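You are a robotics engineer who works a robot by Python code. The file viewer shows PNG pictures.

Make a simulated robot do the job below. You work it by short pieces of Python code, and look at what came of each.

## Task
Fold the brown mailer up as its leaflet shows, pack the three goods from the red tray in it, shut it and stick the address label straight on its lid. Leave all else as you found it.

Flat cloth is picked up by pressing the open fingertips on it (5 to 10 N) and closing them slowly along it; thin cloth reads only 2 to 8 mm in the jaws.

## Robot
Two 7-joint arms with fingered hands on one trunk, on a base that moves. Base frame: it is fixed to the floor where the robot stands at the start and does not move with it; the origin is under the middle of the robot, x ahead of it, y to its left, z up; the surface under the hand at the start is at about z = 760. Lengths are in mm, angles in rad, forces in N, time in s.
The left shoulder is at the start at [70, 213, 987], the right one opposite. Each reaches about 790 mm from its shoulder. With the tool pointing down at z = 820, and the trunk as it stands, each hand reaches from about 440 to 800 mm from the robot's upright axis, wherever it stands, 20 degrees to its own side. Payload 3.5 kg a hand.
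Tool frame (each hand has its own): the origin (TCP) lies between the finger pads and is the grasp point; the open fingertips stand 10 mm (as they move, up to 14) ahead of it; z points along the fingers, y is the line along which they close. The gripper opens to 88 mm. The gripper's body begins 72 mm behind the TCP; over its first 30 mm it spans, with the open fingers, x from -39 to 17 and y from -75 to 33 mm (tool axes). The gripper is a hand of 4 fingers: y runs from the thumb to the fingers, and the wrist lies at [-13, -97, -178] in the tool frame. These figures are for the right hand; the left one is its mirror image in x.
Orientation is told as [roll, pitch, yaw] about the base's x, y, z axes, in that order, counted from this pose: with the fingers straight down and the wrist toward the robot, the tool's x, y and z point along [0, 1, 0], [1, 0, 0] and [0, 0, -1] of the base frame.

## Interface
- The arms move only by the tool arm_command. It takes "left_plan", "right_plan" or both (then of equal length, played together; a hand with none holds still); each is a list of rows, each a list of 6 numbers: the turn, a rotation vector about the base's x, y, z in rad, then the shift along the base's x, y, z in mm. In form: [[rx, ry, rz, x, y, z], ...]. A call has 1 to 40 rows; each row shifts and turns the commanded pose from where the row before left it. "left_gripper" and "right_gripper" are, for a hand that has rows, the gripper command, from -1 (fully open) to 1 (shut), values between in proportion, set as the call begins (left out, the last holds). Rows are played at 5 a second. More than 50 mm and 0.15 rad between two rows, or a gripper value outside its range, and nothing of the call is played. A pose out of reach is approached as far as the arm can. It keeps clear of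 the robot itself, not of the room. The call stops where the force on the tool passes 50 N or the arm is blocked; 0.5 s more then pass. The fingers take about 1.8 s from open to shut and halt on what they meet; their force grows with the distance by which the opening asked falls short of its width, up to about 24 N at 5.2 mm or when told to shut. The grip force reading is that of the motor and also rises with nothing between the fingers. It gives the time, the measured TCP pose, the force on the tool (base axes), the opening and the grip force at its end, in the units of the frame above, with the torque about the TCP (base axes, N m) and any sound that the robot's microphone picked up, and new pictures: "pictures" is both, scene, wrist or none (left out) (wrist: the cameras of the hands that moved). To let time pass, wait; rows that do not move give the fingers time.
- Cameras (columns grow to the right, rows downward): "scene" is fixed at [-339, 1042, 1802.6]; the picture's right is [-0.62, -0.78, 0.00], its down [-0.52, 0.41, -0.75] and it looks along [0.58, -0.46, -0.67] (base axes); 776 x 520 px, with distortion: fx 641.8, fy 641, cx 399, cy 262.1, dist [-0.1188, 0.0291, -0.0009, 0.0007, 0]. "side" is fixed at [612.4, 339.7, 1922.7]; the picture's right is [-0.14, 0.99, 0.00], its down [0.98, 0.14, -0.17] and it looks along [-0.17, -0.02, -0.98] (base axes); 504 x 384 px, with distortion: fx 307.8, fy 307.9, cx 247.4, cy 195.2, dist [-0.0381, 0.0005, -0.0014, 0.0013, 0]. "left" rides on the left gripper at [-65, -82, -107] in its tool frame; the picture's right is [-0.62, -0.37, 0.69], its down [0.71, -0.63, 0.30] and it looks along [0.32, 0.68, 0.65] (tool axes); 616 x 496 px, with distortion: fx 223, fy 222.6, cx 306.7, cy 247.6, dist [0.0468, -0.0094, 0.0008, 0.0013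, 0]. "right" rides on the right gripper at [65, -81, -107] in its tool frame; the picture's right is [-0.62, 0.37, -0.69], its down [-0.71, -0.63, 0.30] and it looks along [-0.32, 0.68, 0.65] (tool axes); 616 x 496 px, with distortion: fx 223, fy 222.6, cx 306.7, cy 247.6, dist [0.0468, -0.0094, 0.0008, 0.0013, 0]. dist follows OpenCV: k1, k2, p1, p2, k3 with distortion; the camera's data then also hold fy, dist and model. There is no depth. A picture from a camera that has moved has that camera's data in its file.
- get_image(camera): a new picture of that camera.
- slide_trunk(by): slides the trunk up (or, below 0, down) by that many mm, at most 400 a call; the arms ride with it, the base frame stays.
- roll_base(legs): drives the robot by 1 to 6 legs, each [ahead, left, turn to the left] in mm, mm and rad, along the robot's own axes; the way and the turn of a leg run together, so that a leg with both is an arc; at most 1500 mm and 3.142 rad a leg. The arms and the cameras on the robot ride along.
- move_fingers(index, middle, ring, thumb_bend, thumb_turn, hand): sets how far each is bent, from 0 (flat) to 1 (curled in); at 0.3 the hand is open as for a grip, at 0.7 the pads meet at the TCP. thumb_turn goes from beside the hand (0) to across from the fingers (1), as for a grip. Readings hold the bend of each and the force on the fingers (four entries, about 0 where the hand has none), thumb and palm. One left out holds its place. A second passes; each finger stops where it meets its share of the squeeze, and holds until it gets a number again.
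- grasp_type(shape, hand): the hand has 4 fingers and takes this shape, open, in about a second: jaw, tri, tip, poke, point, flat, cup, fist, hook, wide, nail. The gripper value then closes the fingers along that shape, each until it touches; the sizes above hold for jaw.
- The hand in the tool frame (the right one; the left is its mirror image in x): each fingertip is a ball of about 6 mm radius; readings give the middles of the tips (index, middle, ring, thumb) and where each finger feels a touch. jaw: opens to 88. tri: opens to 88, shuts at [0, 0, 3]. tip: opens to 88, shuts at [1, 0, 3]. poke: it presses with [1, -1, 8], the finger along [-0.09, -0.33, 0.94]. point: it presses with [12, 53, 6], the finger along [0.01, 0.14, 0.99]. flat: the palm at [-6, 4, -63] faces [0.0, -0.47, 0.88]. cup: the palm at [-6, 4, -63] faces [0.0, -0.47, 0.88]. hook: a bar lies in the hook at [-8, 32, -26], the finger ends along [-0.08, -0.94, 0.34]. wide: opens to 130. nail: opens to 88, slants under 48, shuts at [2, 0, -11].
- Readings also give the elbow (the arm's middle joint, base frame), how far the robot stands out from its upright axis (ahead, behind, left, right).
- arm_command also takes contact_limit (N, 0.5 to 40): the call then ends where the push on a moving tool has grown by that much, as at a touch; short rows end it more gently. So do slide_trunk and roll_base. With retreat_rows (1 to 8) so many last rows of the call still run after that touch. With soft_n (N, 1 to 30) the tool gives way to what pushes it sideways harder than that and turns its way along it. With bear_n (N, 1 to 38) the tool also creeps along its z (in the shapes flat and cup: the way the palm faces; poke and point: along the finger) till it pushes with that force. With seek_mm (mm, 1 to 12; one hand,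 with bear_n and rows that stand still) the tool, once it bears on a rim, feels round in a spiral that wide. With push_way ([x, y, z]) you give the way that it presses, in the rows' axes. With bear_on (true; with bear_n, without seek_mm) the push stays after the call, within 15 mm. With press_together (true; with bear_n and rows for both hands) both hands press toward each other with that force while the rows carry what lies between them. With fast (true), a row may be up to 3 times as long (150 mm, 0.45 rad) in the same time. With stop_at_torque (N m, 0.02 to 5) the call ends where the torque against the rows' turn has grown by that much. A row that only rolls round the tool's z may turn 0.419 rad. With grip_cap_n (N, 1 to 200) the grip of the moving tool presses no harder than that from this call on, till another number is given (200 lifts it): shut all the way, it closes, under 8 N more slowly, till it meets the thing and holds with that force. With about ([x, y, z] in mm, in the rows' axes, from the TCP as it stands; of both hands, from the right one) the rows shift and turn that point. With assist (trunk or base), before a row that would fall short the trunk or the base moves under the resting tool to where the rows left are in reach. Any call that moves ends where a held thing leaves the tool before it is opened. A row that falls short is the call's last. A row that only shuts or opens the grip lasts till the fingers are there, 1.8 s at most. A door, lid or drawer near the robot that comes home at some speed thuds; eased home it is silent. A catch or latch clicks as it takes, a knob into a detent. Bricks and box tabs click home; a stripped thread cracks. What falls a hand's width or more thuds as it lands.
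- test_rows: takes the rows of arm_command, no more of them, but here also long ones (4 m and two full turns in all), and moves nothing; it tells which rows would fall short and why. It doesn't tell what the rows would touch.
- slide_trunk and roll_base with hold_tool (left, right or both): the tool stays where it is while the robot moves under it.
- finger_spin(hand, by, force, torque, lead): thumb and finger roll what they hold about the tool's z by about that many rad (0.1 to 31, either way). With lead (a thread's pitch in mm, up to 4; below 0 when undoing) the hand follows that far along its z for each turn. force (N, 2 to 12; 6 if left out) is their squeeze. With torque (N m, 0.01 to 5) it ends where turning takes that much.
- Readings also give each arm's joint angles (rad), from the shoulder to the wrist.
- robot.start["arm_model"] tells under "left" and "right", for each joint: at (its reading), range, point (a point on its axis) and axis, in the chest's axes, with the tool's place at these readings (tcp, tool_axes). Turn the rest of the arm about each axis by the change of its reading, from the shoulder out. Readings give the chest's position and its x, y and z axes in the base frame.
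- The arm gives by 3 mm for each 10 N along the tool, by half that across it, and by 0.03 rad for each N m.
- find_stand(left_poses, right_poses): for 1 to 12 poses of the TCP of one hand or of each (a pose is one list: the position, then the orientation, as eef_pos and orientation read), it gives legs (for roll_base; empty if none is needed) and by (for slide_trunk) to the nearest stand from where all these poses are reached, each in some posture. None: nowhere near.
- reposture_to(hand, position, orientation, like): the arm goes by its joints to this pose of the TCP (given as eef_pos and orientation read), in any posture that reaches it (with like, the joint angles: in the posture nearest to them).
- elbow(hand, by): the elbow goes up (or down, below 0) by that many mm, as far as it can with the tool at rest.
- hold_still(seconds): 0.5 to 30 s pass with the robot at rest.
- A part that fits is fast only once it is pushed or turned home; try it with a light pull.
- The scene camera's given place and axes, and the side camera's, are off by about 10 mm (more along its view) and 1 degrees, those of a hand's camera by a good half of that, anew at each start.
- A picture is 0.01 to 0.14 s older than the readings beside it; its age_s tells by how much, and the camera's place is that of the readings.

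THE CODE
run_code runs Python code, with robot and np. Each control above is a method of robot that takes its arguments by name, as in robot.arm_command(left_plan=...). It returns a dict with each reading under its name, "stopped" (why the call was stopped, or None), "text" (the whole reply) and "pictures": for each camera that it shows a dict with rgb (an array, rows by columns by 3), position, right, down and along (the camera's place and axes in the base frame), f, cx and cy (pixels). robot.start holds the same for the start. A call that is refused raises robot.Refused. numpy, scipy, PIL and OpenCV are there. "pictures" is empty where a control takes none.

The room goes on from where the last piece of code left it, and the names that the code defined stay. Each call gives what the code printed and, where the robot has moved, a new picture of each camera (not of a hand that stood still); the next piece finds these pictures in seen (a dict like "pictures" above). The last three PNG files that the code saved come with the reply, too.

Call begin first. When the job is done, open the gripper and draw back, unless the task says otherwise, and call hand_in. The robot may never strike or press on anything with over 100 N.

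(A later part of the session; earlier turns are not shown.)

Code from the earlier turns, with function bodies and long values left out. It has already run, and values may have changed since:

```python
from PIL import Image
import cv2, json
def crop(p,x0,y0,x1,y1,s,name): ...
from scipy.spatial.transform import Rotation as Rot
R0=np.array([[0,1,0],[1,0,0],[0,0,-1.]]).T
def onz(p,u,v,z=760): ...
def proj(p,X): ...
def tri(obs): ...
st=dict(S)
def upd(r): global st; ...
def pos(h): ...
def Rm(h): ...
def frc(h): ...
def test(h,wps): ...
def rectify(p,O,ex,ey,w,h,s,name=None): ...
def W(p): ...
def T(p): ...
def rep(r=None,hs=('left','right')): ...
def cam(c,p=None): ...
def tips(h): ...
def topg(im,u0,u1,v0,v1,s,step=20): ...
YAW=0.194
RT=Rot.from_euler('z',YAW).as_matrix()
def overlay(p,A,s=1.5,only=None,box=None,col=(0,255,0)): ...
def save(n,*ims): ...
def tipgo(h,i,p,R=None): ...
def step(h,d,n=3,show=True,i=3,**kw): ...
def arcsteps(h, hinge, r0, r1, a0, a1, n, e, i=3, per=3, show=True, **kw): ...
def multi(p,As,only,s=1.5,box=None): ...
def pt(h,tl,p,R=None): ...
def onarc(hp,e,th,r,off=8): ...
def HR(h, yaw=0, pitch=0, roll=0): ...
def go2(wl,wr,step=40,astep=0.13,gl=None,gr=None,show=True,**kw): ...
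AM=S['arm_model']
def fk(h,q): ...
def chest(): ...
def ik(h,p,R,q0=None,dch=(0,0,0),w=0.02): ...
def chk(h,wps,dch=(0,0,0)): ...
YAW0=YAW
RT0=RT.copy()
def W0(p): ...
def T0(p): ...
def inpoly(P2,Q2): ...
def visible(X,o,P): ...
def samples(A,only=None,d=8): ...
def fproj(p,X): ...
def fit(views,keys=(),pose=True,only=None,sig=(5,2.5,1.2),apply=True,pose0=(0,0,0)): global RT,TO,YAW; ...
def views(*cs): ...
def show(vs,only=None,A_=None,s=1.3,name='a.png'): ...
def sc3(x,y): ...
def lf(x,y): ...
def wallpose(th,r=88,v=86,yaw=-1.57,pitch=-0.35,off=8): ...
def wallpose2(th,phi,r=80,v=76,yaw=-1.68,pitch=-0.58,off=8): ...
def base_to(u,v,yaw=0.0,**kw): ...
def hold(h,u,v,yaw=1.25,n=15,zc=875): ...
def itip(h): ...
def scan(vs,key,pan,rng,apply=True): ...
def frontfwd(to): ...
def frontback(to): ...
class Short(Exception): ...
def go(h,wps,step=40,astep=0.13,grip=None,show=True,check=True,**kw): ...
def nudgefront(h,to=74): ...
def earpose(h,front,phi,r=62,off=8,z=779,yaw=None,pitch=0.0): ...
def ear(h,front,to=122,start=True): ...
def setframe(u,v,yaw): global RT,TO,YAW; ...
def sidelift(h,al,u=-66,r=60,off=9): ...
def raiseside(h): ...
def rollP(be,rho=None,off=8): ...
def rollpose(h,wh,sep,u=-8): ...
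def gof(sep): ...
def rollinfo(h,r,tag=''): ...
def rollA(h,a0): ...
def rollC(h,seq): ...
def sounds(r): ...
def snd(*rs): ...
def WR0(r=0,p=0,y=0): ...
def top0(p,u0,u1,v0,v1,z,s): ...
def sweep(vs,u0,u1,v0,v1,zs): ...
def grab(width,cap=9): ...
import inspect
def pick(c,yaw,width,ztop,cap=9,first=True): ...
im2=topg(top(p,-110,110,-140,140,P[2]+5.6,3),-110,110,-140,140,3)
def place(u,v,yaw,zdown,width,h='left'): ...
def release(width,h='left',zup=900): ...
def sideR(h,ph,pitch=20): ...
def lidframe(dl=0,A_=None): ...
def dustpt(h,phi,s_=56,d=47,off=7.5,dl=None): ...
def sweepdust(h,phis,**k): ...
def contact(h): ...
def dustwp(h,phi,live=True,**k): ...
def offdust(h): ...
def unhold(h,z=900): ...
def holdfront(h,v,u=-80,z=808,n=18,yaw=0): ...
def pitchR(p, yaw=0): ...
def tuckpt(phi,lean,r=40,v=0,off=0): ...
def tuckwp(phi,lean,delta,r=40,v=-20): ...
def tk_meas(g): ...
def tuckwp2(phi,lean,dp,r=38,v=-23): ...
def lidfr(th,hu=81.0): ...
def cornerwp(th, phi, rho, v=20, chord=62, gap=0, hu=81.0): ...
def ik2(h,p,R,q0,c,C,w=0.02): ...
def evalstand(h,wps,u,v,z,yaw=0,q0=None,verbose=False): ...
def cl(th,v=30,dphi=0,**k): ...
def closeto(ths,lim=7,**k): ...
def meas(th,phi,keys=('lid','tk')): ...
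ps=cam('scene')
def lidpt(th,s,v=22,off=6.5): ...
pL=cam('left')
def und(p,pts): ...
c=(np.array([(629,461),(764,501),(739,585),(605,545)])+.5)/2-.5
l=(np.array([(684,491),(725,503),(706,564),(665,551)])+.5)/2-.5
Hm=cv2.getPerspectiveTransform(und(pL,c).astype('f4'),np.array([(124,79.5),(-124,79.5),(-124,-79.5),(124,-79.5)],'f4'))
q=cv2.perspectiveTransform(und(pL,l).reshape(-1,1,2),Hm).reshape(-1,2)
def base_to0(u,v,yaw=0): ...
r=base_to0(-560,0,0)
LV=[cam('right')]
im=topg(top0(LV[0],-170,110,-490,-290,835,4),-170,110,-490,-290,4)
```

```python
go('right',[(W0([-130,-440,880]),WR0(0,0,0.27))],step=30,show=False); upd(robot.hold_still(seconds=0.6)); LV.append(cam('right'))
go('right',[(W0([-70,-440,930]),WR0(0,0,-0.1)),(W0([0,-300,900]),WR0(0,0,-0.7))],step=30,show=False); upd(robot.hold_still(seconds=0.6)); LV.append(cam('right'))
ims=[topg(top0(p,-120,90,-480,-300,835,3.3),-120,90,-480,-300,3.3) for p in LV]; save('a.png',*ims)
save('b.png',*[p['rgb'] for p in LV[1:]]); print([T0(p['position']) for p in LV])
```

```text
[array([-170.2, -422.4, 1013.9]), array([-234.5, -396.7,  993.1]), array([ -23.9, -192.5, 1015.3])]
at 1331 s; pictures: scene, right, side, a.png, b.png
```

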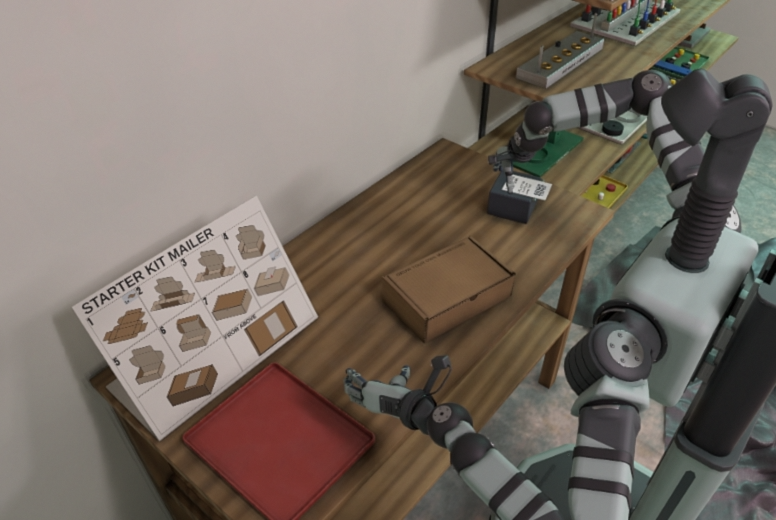

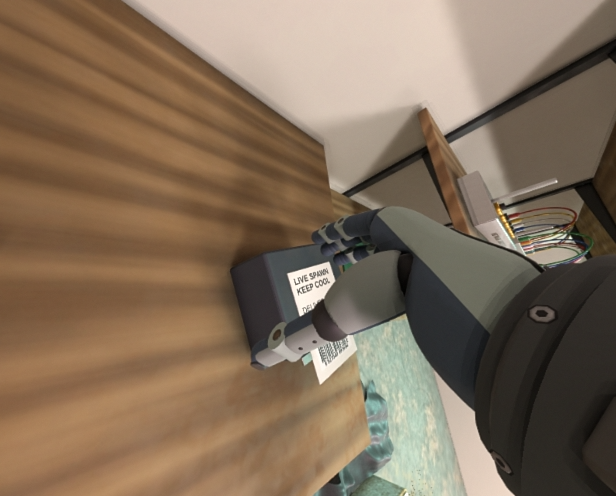

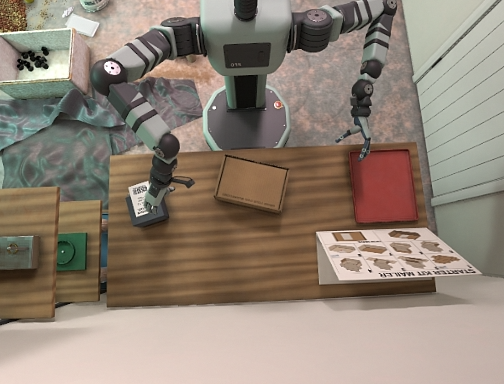

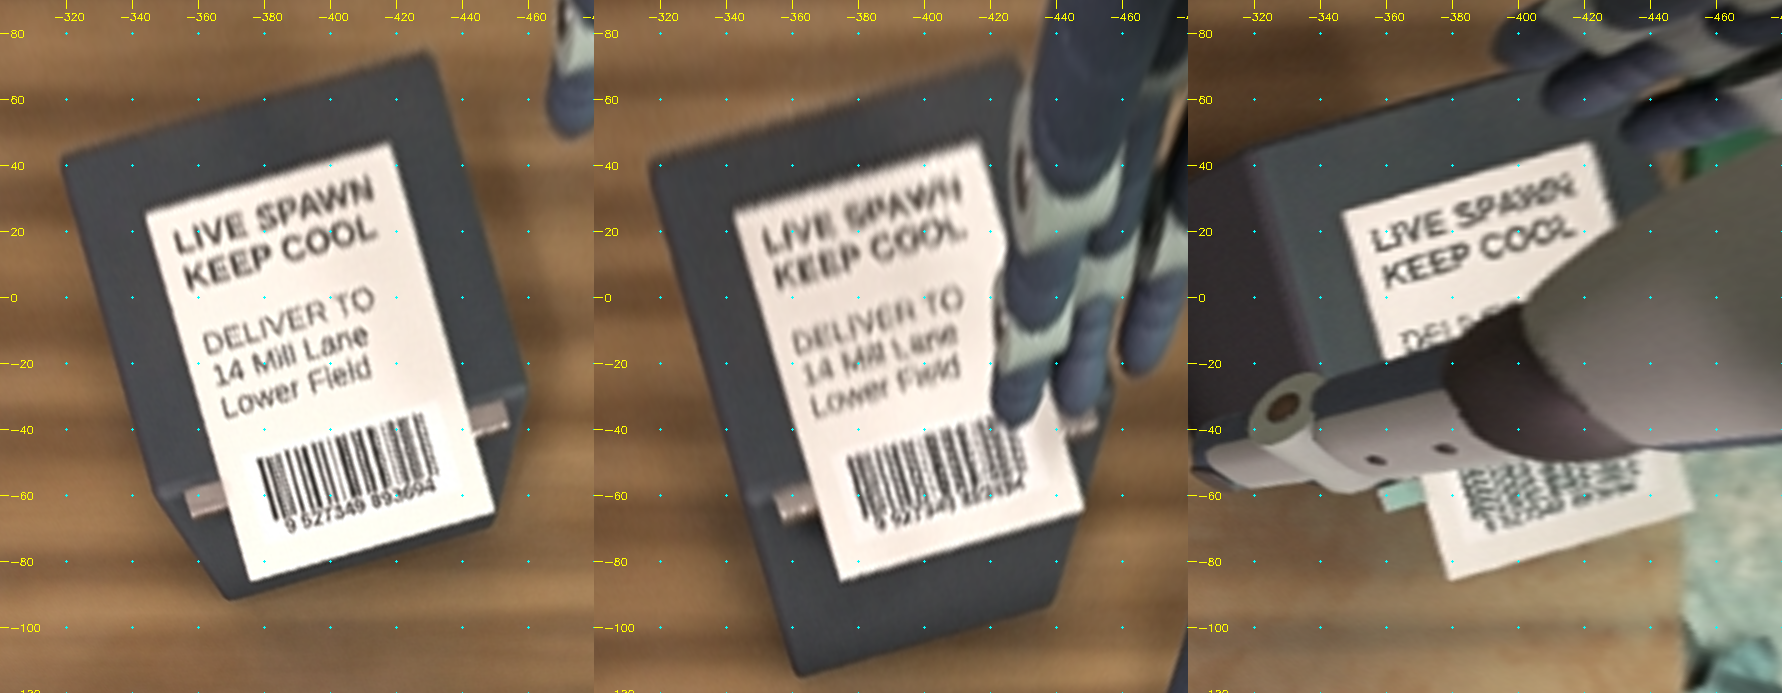

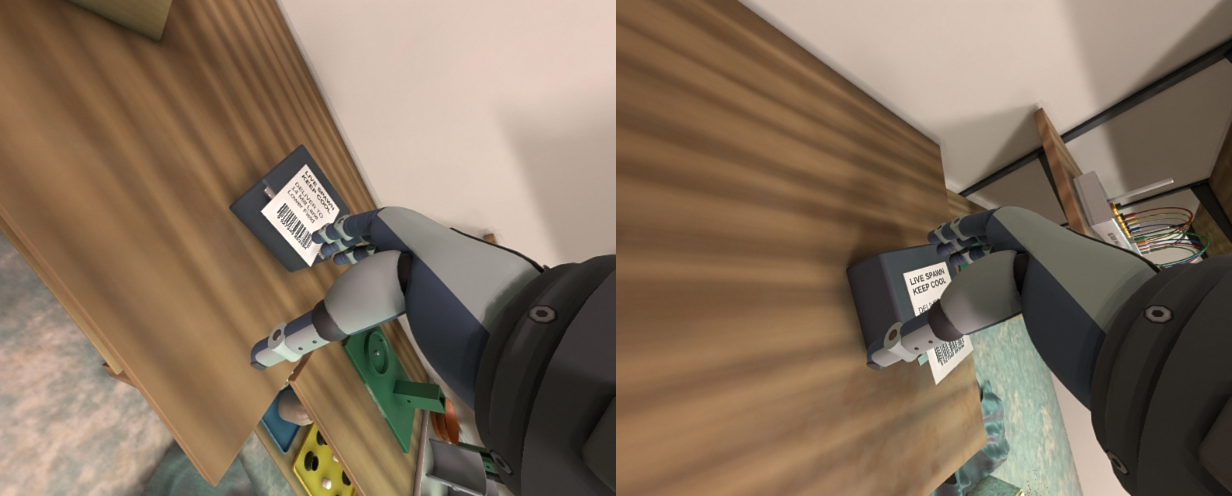

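```python
LY=0.275; LE=np.array([-76,-413.2,836.5]); le=np.array([np.cos(LY),np.sin(LY),0]); lv=np.array([-np.sin(LY),np.cos(LY),0])
def pitchR0(p,yaw=0): return RT0@Rot.from_euler('z',yaw).as_matrix()@Rot.from_euler('y',-np.radians(p)).as_matrix()@R0
def labwp(d,dz=0,p=70,spin=0): return (W0(LE+le*d+lv*2+[0,0,dz]),pitchR0(p,LY+spin))
lo,hi=np.array(AM['right']['range']).T
c0,C0=chest(); hd=st['robot x, y, heading'][2]; print(T0(c0),hd-YAW0)
rng=np.random.default_rng(0)
def sols(h,wp,u,v,z,yaw=0,n=10):
    C=Rot.from_euler('z',YAW0+yaw-hd).as_matrix()@C0; c=W0([u,v,z]); out=[]; lo,hi=np.array(AM[h]['range']).T
    for i in range(n):
        q,e,a,el,m=ik2(h,wp[0],wp[1],lo+(hi-lo)*(0.15+0.7*rng.random(7)),c,C,w=0.02)
        for _ in range(3): q,e,a,el,m=ik2(h,wp[0],wp[1],q,c,C,w=0.04)
        if e<2 and a<0.02 and not any(np.abs(q-o[1]).max()<0.6 for o in out): out.append((round(m,2),q.round(2),T0(W(el))))
    return sorted(out,key=lambda o:-o[0])[:2]
for stand in ((-560,0,1065,0),(-640,-20,1065,0),(-640,-20,950,0),(-700,-20,950,0)):
    for sp in (0,-0.4):
        print(stand,sp,sols('right',labwp(11,spin=sp),*stand,n=6))
```

```text
[-557.9    1.9 1066.6] 0.0
(-560, 0, 1065, 0) 0 [(np.float64(0.25), array([ 0.3,  1.3,  1.8,  1.5, -1.2, -0.3, -1.7]), array([-452.2, -492.5,  972.1]))]
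(-560, 0, 1065, 0) -0.4 [(np.float64(0.17), array([ 0.2,  1.2,  2. ,  1.8, -1.3,  0.1, -2.2]), array([-460.1, -482.3,  943.5])), (np.float64(0.16), array([ 2.8,  2.2, -0.3,  1.9, -0.8, -0.1, -2.3]), array([-526.9, -447.3,  885.4]))]
(-640, -20, 1065, 0) 0 [(np.float64(0.41), array([ 0.7,  1.1,  1.7,  1.3, -1.1, -0.2, -1.7]), array([-480.3, -490.1,  948. ])), (np.float64(0.07), array([ 0.2,  0.3, -2.5,  1.4,  0.9, -0.3, -2.9]), array([-495.1, -343.9,  801.1]))]
(-640, -20, 1065, 0) -0.4 [(np.float64(0.3), array([ 0.5,  1.1,  1.8,  1.6, -1.2,  0.2, -2.1]), array([-482.8, -478.9,  924.7])), (np.float64(0.16), array([ 1.7,  0.2, -0.3,  1.7,  0.2,  1.9,  0.5]), array([-286.2, -306.4, 1085.9]))]
(-640, -20, 950, 0) 0 [(np.float64(0.56), array([ 1.2,  1.4,  1.3,  1.7, -0.9, -0.1, -1.7]), array([-501.5, -519.8,  916.9])), (np.float64(0.01), array([ 1.8,  0. , -0.8,  1.7,  0.4,  2. ,  1.2]), array([-281.3, -256.1,  998.3]))]
(-640, -20, 950, 0) -0.4 [(np.float64(0.38), array([ 1. ,  1.3,  1.5,  1.9, -1.1,  0.5, -2.1]), array([-487.9, -512.3,  893.7])), (np.float64(0.04), array([ 0.3, -0. , -2.4,  1.9,  0.6,  0.3, -3. ]), array([-472.5, -252.4,  671.8]))]
(-700, -20, 950, 0) 0 [(np.float64(0.6), array([ 1.3,  1.2,  1.3,  1.4, -0.9, -0.1, -1.6]), array([-511.2, -500.5,  905.4])), (np.float64(0.23), array([ 1.7, -0. , -0.9,  1.5,  0.2,  1.8,  1.1]), array([-337.9, -247.9,  975.2]))]
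(-700, -20, 950, 0) -0.4 [(np.float64(0.48), array([ 1.2,  1.2,  1.3,  1.6, -1. ,  0.5, -1.9]), array([-501.5, -493.9,  895.3])), (np.float64(0.44), array([ 2. ,  0.1, -0.3,  1.7,  0.6,  1.6,  0.9]), array([-354.1, -266.5, 1045.4]))]
at 1331 s; pictures: none, as the robot has not moved
```

```python
r=base_to0(-665,-5,0)
go('left',[(W0([-170,330,1020]),None)],show=False)
wps=[(W0([-110,-400,960]),pitchR0(20,0.1)),labwp(-60,110,45),labwp(-60,100,70)]
test('right',wps); chk('right',wps); print(st['right_joint angles'])
```

```text
base [-576.  -173.8    0. ] 0.28 None
every row is in reach
right fingertips at the last pose, as now bent (base frame): [[408.0, -106.0, 983.0], [416.0, -118.0, 982.0], [420.0, -131.0, 985.0], [380.0, -126.0, 890.0]]
right [  60.4 -402.   960. ] err 0 0.00 [2.13, 1.42, 1.21, 1.84, 0.79, 0.17, -1.3] elbow [-312.1 -618.2 1094.7]
right [  44.4 -435.1  946.5] err 0 0.00 [1.87, 1.73, 1.11, 1.89, 0.01, -0.1, -1.68] elbow [-389.1 -647.6 1047.3]
right [  44.4 -435.1  936.5] err 0 0.00 [1.35, 1.51, 1.02, 1.69, -1.05, -0.15, -1.63] elbow [-335.5 -630.  1041.7]
[2.231, 0.6, 0.82, 1.695, 1.236, 0.152, 0.101]
at 1336 s; pictures: scene, right, left, side
```

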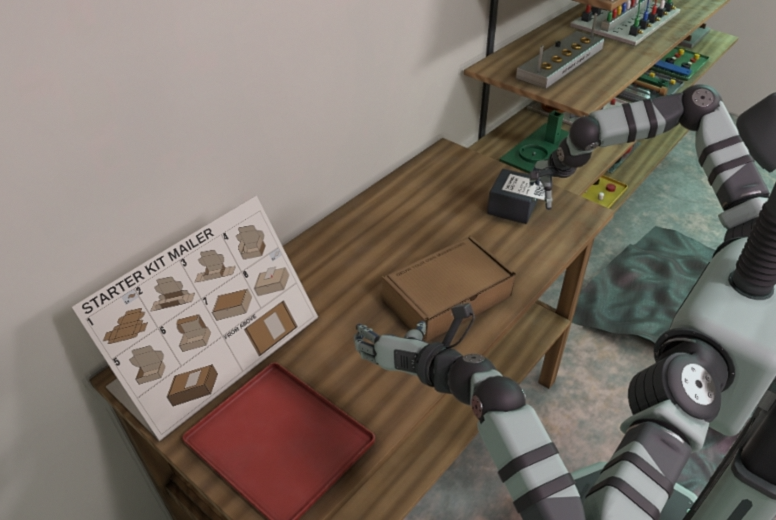

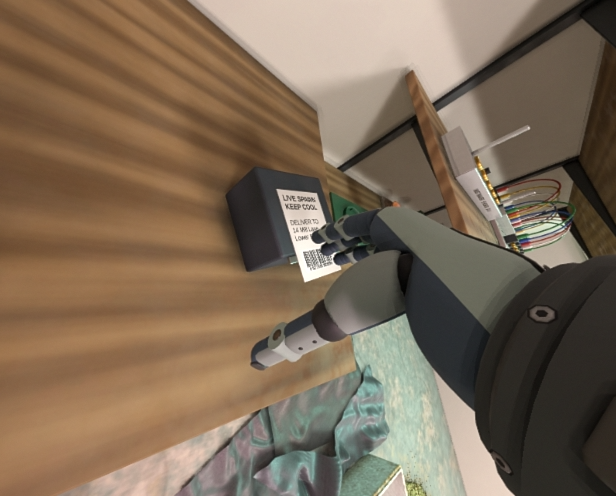

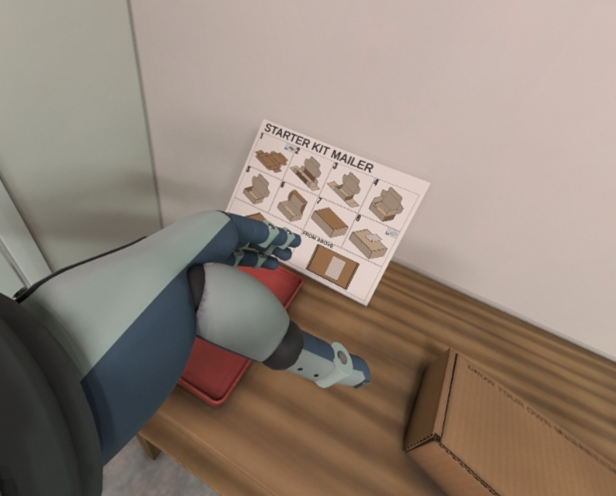

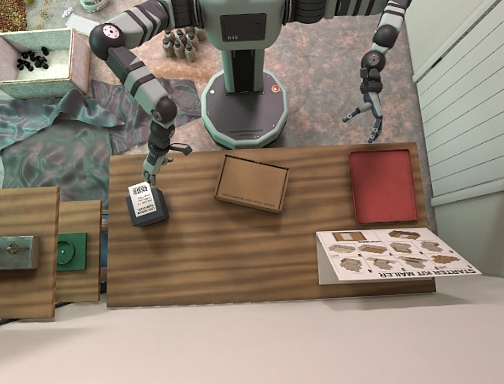

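```python
go('right',wps,step=30,grip=gof(44)); print(st['right_joint angles'],T0(np.array(st['right_elbow'])))
r=upd(robot.slide_trunk(by=-75)); print(r['stopped'],T0(pos('right')))
test('right',[labwp(-40),labwp(11),labwp(-20,20),labwp(-40,60)])
go('right',[labwp(-40)],step=15); upd(robot.hold_still(seconds=0.6))
def labover(p,Q,s=2):
    im=cv2.resize(p['rgb'],None,fx=s,fy=s,interpolation=cv2.INTER_CUBIC)
    for a,b in zip(Q,np.roll(Q,-1,0)):
        X=np.array([a+(b-a)*t for t in np.linspace(0,1,14)]); uv=(proj(p,X)+.5)*s-.5; cv2.polylines(im,[np.round(uv*8).astype('i4')],False,(0,255,0),1,cv2.LINE_AA,3)
    return im
LQ=np.array([W0(LE+le*a+lv*b) for a,b in ((0,38.3),(0,-38.3),(115.6,-38.3),(115.6,38.3))])
p=cam('right'); save('a.png',labover(p,LQ,3)[450:1200,450:1300])
```

```text
right pT [  44.6 -436.4  937.8] oT [-0.008, -1.223, 0.557] FT [-0.2 -0.2  0.7] w 32.8 ff [0.0, 0.0, 0.0, 0.1, 0.0, 0.0]
[2.784, 2.149, 0.302, 1.782, -0.126, -0.368, -2.059] [-621.6 -470.6  912.4]
None [-134.6 -427.6  864.1]
right hand would fall short: row 2, 3 (row 2: joint 1 at its end (1 is at the shoulder); short by 44.0 mm and 0.0 rad; another posture of the arm reaches the last pose; with assist the robot looks for a place from which the rows are in reach)
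right fingertips at the last pose, as now bent (base frame): [[419.0, -100.0, 914.0], [425.0, -113.0, 914.0], [429.0, -126.0, 916.0], [406.0, -112.0, 873.0]]
right pT [  59.2 -426.   834.6] oT [-0.004, -1.222, 0.556] FT [0.  0.7 0.8] w 32.8 ff [0.1, 0.0, 0.1, 0.1, 0.0, 0.0]
at 1346 s; pictures: scene, right, left, side, a.png
```

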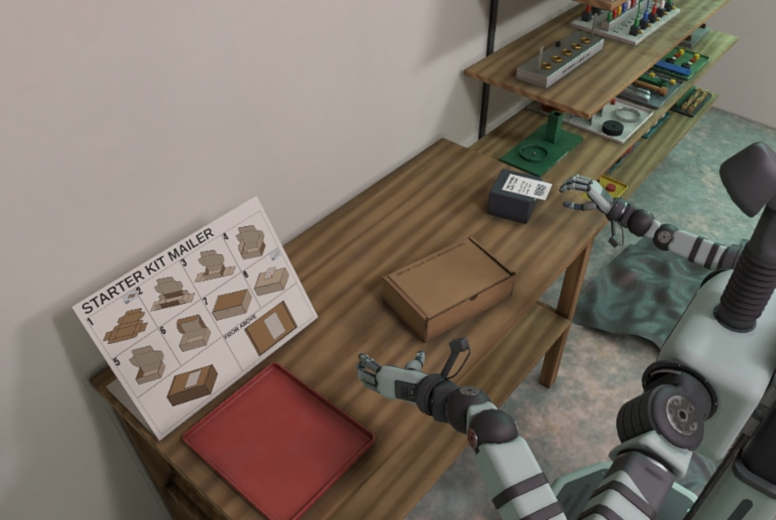

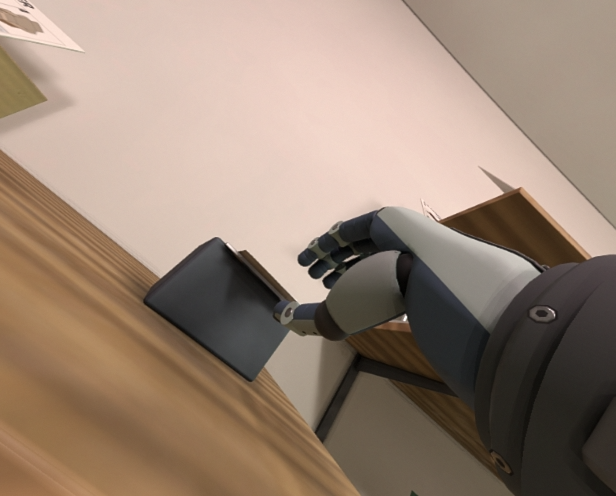

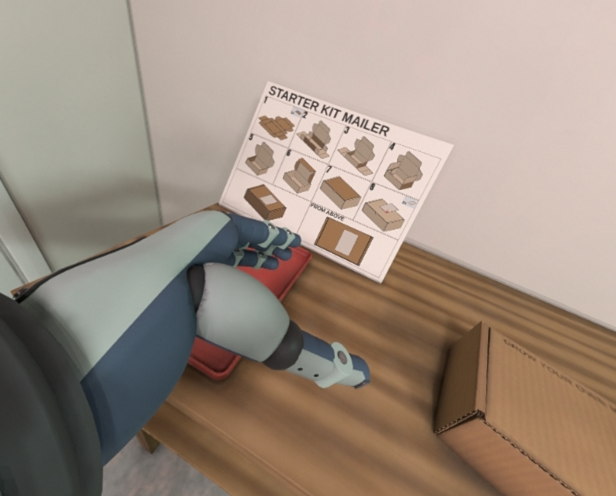

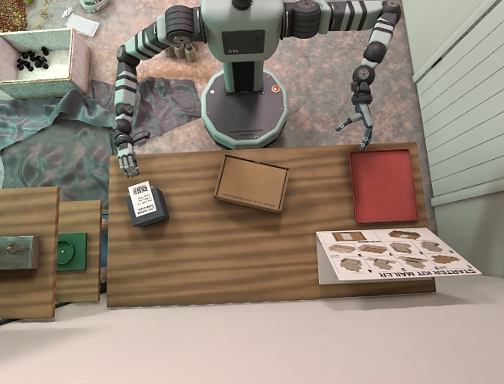

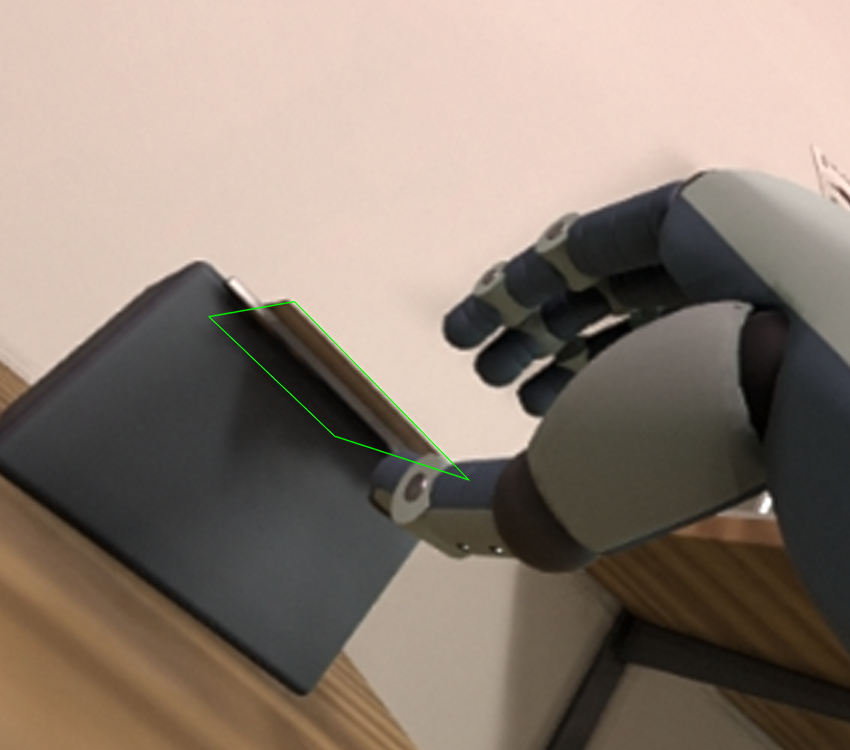

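```python
print(st['right_joint angles'],T0(np.array(st['right_elbow'])))
go('right',[labwp(-75,30)],step=15,show=False)
for i in range(3):
    r=upd(robot.elbow(hand='right',by=50)); print(st['right_joint angles'],T0(np.array(st['right_elbow'])),T0(pos('right')),r['stopped'])
    if st['right_joint angles'][0]<2.0: break
test('right',[labwp(-40),labwp(11),labwp(-20,20),labwp(-40,60)])
```

```text
[2.92, 2.176, 0.141, 1.686, -0.147, -0.401, -2.108] [-598.  -464.3  825.9]
[2.56, 1.936, 0.255, 1.806, -0.475, -0.326, -1.873] [-618.1 -499.   890.5] [-148.  -431.6  866.6] None
[2.424, 1.731, 0.154, 1.778, -0.787, -0.255, -1.733] [-598.7 -508.6  936.1] [-147.6 -431.6  866.7] None
[2.335, 1.607, 0.101, 1.752, -0.969, -0.195, -1.656] [-579.8 -515.3  961.2] [-147.5 -431.6  866.3] None
every row is in reach
right fingertips at the last pose, as now bent (base frame): [[420.0, -100.0, 917.0], [426.0, -112.0, 917.0], [430.0, -126.0, 919.0], [408.0, -111.0, 875.0]]
at 1353 s; pictures: scene, right, side
```

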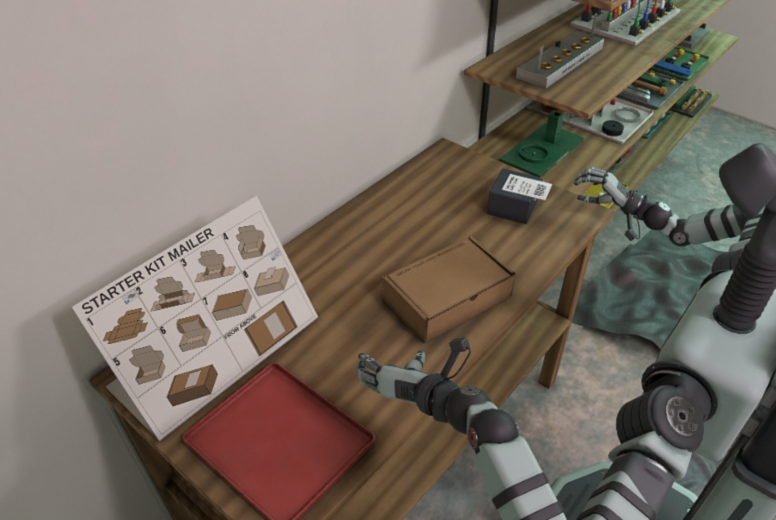

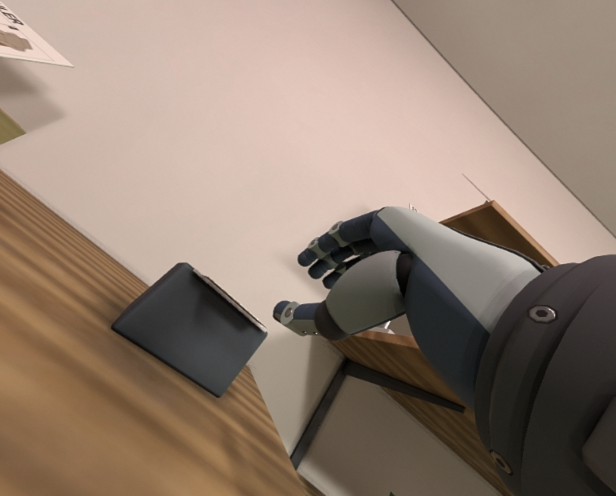

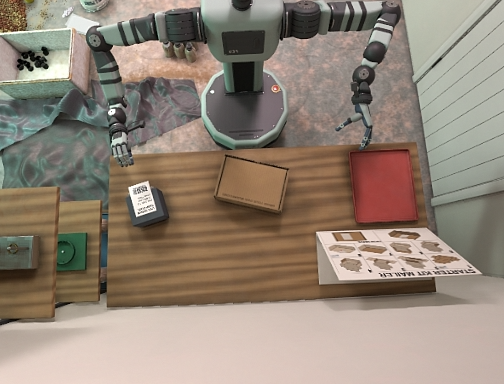

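```python
def settle(h,wp,n=2,tol=0.8):
    for i in range(n):
        upd(robot.hold_still(seconds=0.5)); e=wp[0]-pos(h); rv=Rot.from_matrix(wp[1]@Rm(h).T).as_rotvec()
        if np.linalg.norm(e)<tol and np.linalg.norm(rv)<0.006: break
        upd(robot.arm_command(**{h+'_plan':[[*map(float,rv),*map(float,e)],[0]*6]}))
    else: upd(robot.hold_still(seconds=0.5))
    print('err',(RT.T@(pos(h)-wp[0])).round(1))
go('right',[labwp(-30),labwp(-10)],step=12,show=False)
go('right',[labwp(10)],step=4,contact_limit=3); settle('right',labwp(11))
def labtips(): 
    q=np.array([T0(W(t)) for t in tips('right')])-LE; return np.c_[q@le,q@lv,q[:,2]].round(1)
print(labtips(),st['right_joint angles'])
p=cam('right'); save('a.png',labover(p,LQ,4)[700:1500,800:1700])
```

```text
right pT [ 101.3 -398.3  833. ] oT [-0.004, -1.222, 0.552] FT [-0.5 -0.   0.2] w 32.8 ff [0.0, 0.0, 0.0, 0.1, 0.0, 0.1]
err [-0.6 -0.1  2. ]
[[ 21.    6.7  21.6]
 [ 21.3  -6.9  20.8]
 [ 18.2 -20.8  23.1]
 [  4.4   3.1 -20.4]] [1.689, 1.124, 0.426, 1.393, -1.306, 0.134, -1.398]
at 1363 s; pictures: scene, right, side, a.png
```

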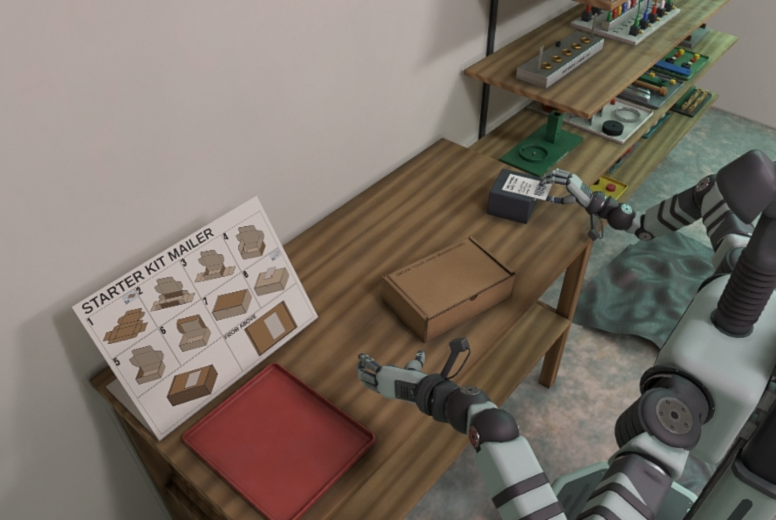

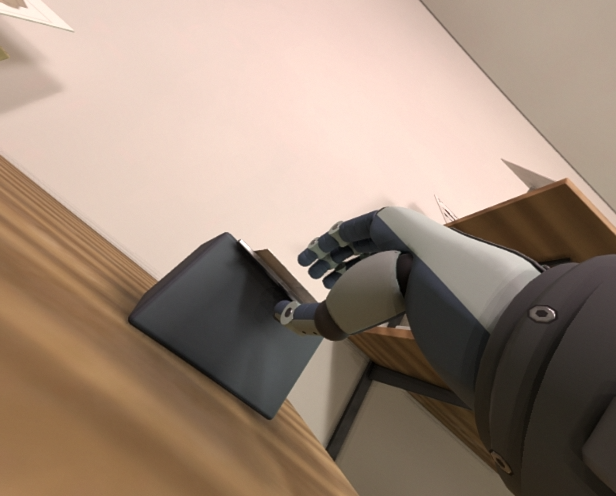

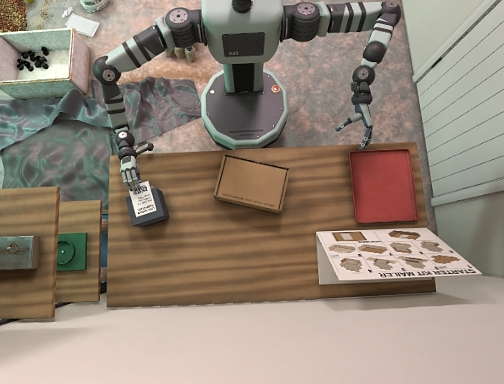

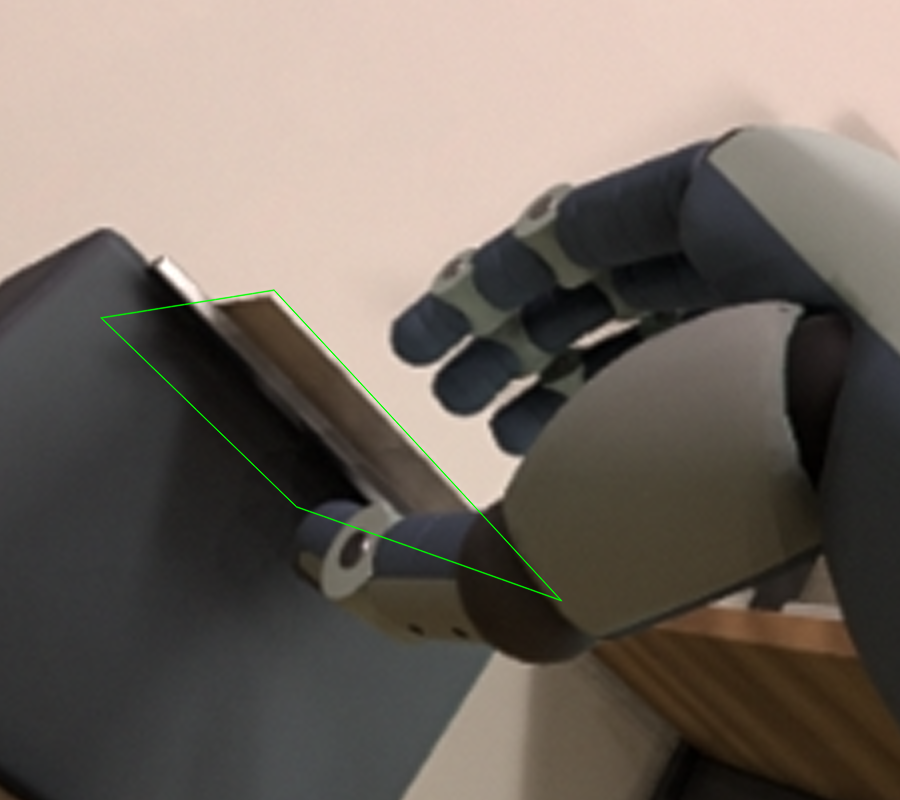

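```python
r=upd(robot.arm_command(right_plan=[[0,0,0,0,0,-1.5]]+[[0]*6]*2))
r=upd(robot.arm_command(right_plan=[[0]*6]*10,right_gripper=1,grip_cap_n=14)); rep(r,('right',)); print(r['right_touch'],snd(r))
r=upd(robot.hold_still(seconds=0.6)); print(r['right_mean force'],st['right_finger forces'],labtips())
p=cam('right'); save('a.png',labover(p,LQ,4)[700:1500,800:1700]); crop(cam('scene'),470,150,620,250,6,'b.png')
```

```text
right pT [ 105.5 -397.5  837.6] oT [-0.018, -1.225, 0.561] FT [-0.2  0.2  3. ] w 0.2 ff [8.8, 6.4, 1.5, 0.0, 13.9, 0.0]
[[4.9, -0.9, 3.6], [-8.8, -0.9, 5.4], [-22.9, -3.3, 1.2], [-1.0, -3.8, -1.8]] []
[0.66, -0.4, 3.1] [7.8, 7.1, 1.7, 0.0, 13.8, 0.0] [[ 15.1   6.9   1.6]
 [ 15.5  -6.7   2.8]
 [ 12.4 -21.5   2. ]
 [ 11.7   3.6  -6.8]]
at 1371 s; pictures: scene, right, side, a.png, b.png
```

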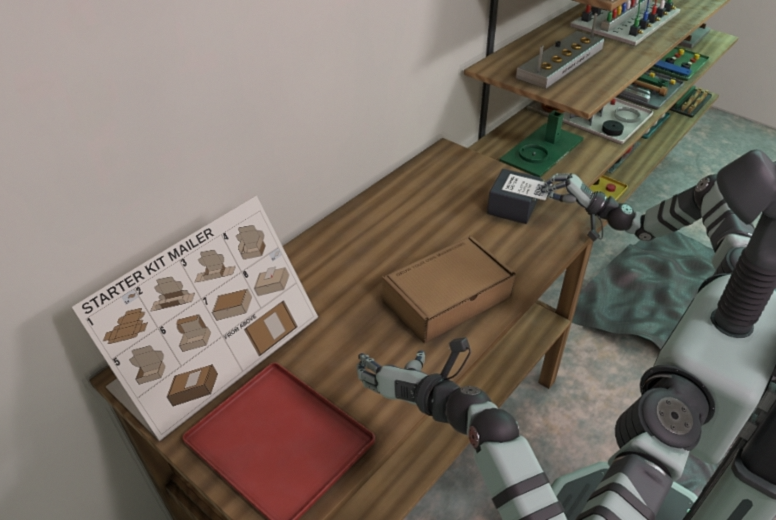

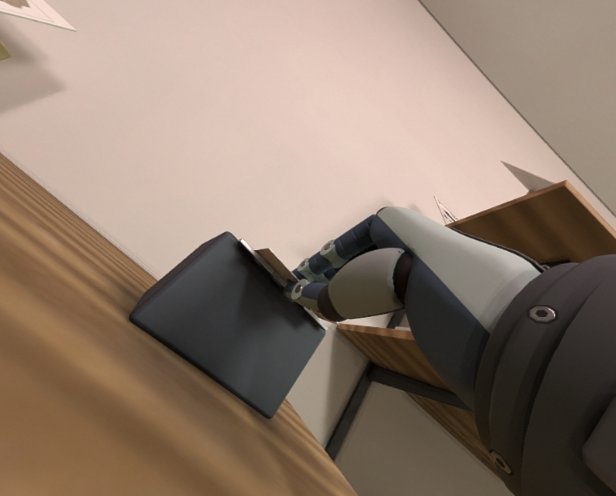

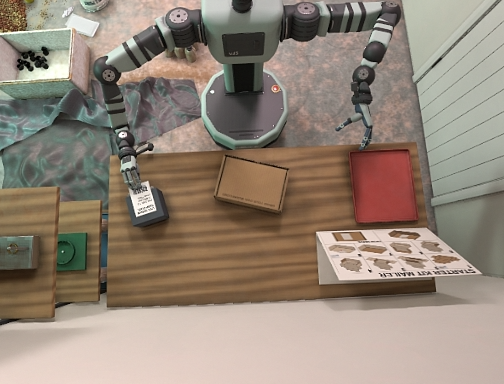

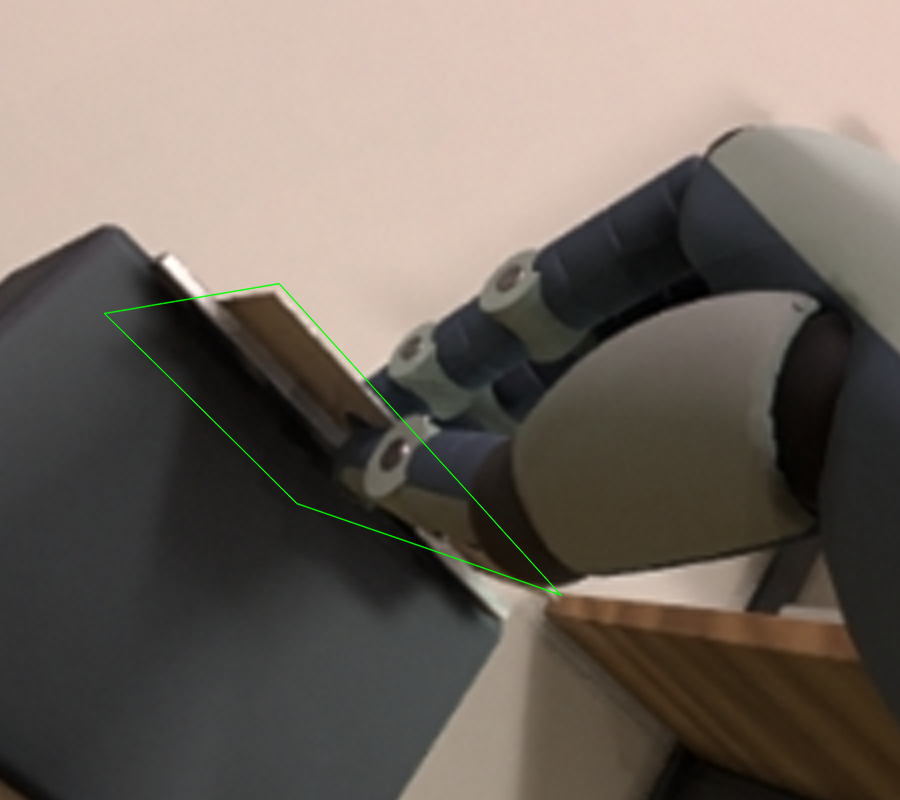

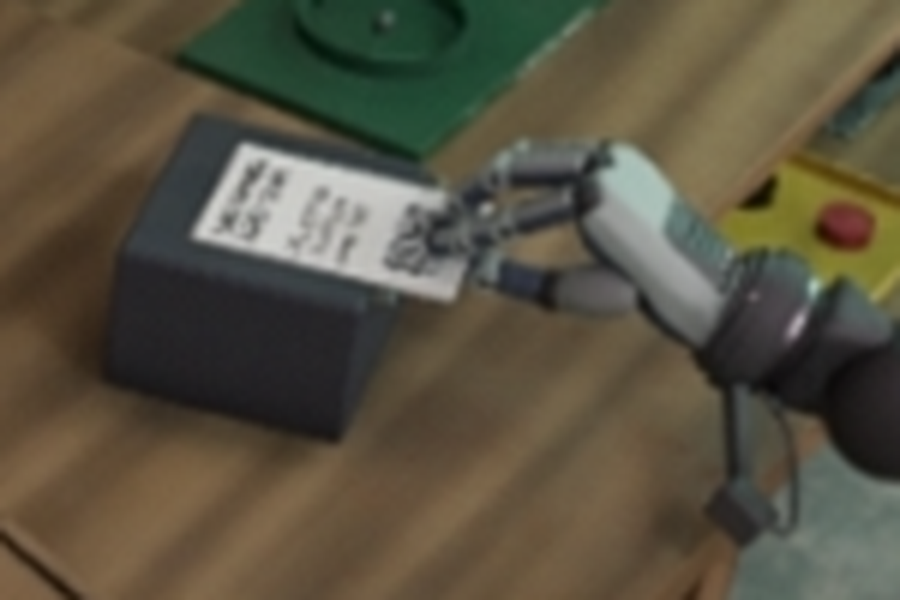

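```python
def mv0(h,d,n=2,**k): return upd(robot.arm_command(**{h+'_plan':[[0,0,0,*map(float,RT0@np.array(d,float)/n)]]*n},**k))
for i in range(5):
    r=mv0('right',-le*1.0+[0,0,2.0],n=2,contact_limit=8)
    f=RT0.T@frc('right'); print(i,labtips()[3],'F',np.round([f@le,f@lv,f[2]],1),st['right_finger forces'],st['right_gripper_width'],r['stopped'] or '',snd(r))
    if r['stopped'] or np.linalg.norm(f)>9: break
p=cam('right'); save('a.png',labover(p,LQ,4)[700:1500,800:1700]); crop(cam('scene'),470,150,620,250,6,'b.png')
```

```text
0 [ 8.7  2.  -4.6] F [ 0.1 -0.2  2. ] [8.6, 5.8, 0.8, 0.0, 13.4, 0.0] 0.2  []
1 [ 8.4  1.3 -3.9] F [ 0.8 -0.3  1.2] [9.9, 5.2, 0.6, 0.0, 14.7, 0.0] 0.2  []
2 [9.2 2.3 0.6] F [ 0.2 -0.1  0.7] [8.8, 4.8, 0.6, 0.0, 13.7, 0.1] 0.2  []
3 [7.5 2.1 3. ] F [ 0.7 -0.2 -0.4] [7.7, 6.2, 0.3, 0.0, 13.6, 0.0] 0.2  []
4 [8.  0.6 3.7] F [0.  1.1 0.5] [8.2, 5.3, 0.6, 0.0, 13.7, 0.1] 0.2  []
at 1378 s; pictures: scene, right, side, a.png, b.png
```

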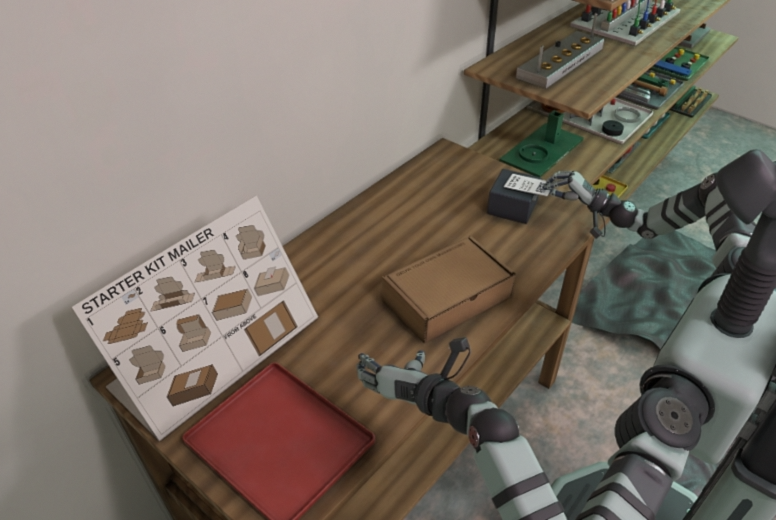

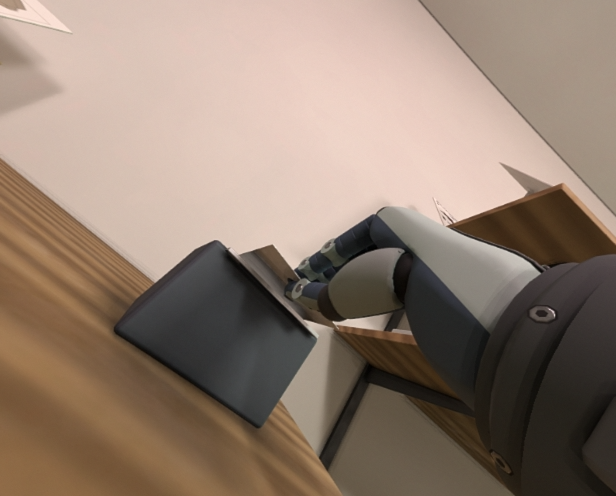

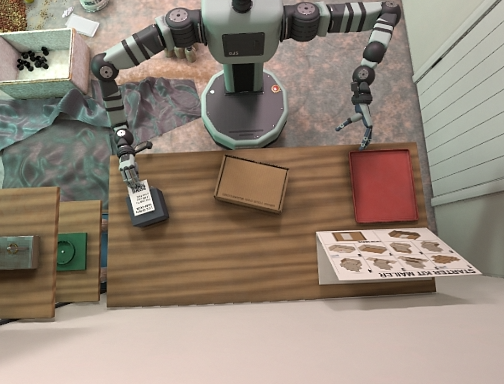

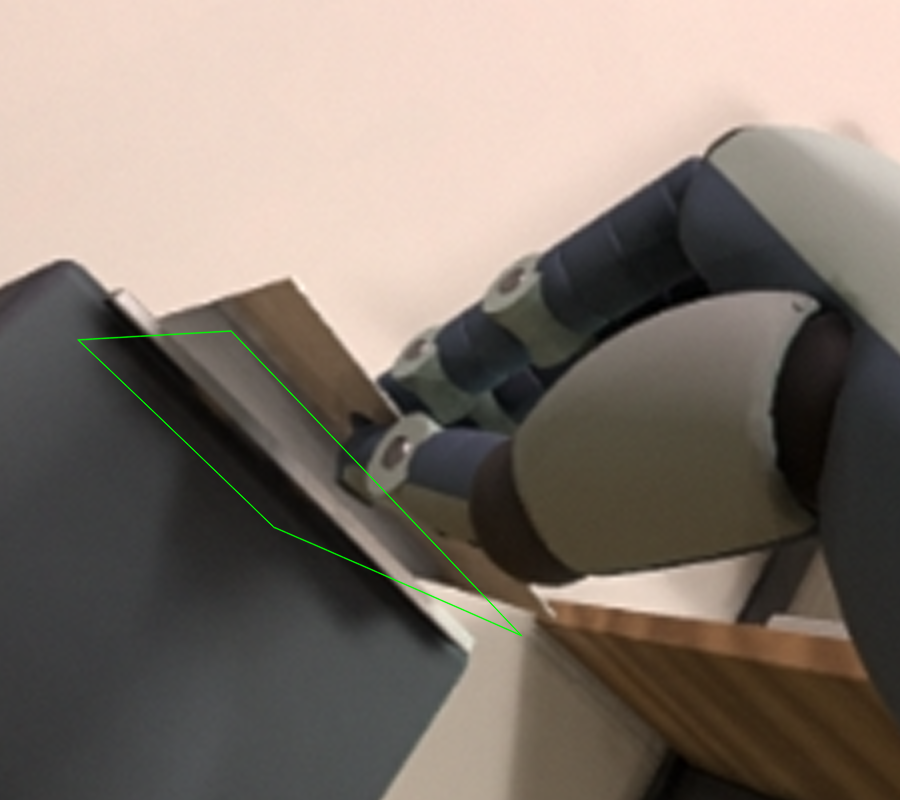

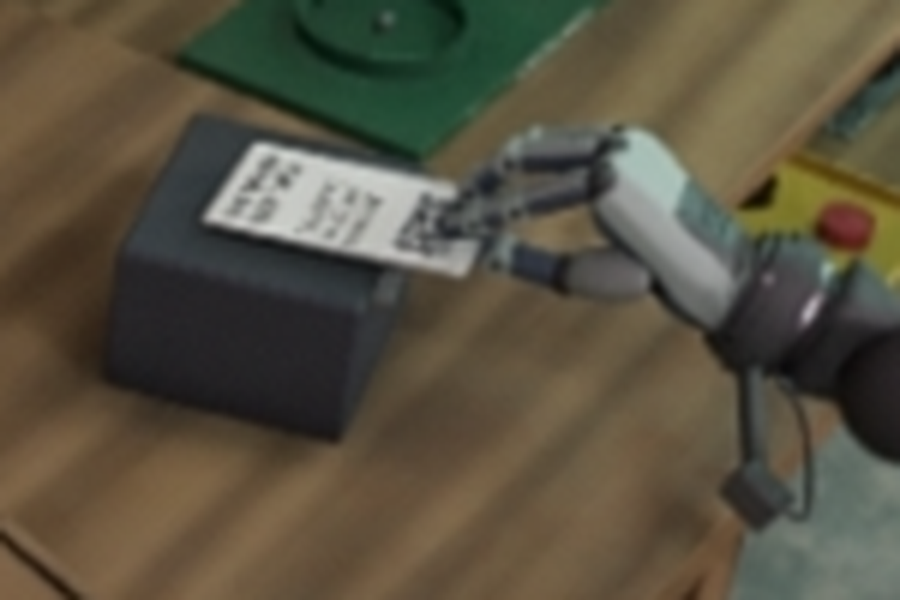

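```python
r=mv0('right',[0,0,30],n=10); print(st['right_finger forces'],r['stopped'],snd(r))
r=mv0('right',[0,0,50],n=10); print(st['right_finger forces'],r['stopped'],snd(r))
upd(robot.hold_still(seconds=1.0))
p=cam('right'); save('a.png',cv2.resize(p['rgb'],None,fx=4,fy=4,interpolation=cv2.INTER_CUBIC)[800:1600,700:1600]); crop(cam('scene'),470,120,620,250,6,'b.png')
```

```text
[7.8, 4.3, 0.6, 0.0, 12.6, 0.0] None []
[8.5, 4.1, 1.1, 0.0, 13.7, 0.1] None []
at 1387 s; pictures: scene, right, side, a.png, b.png
```

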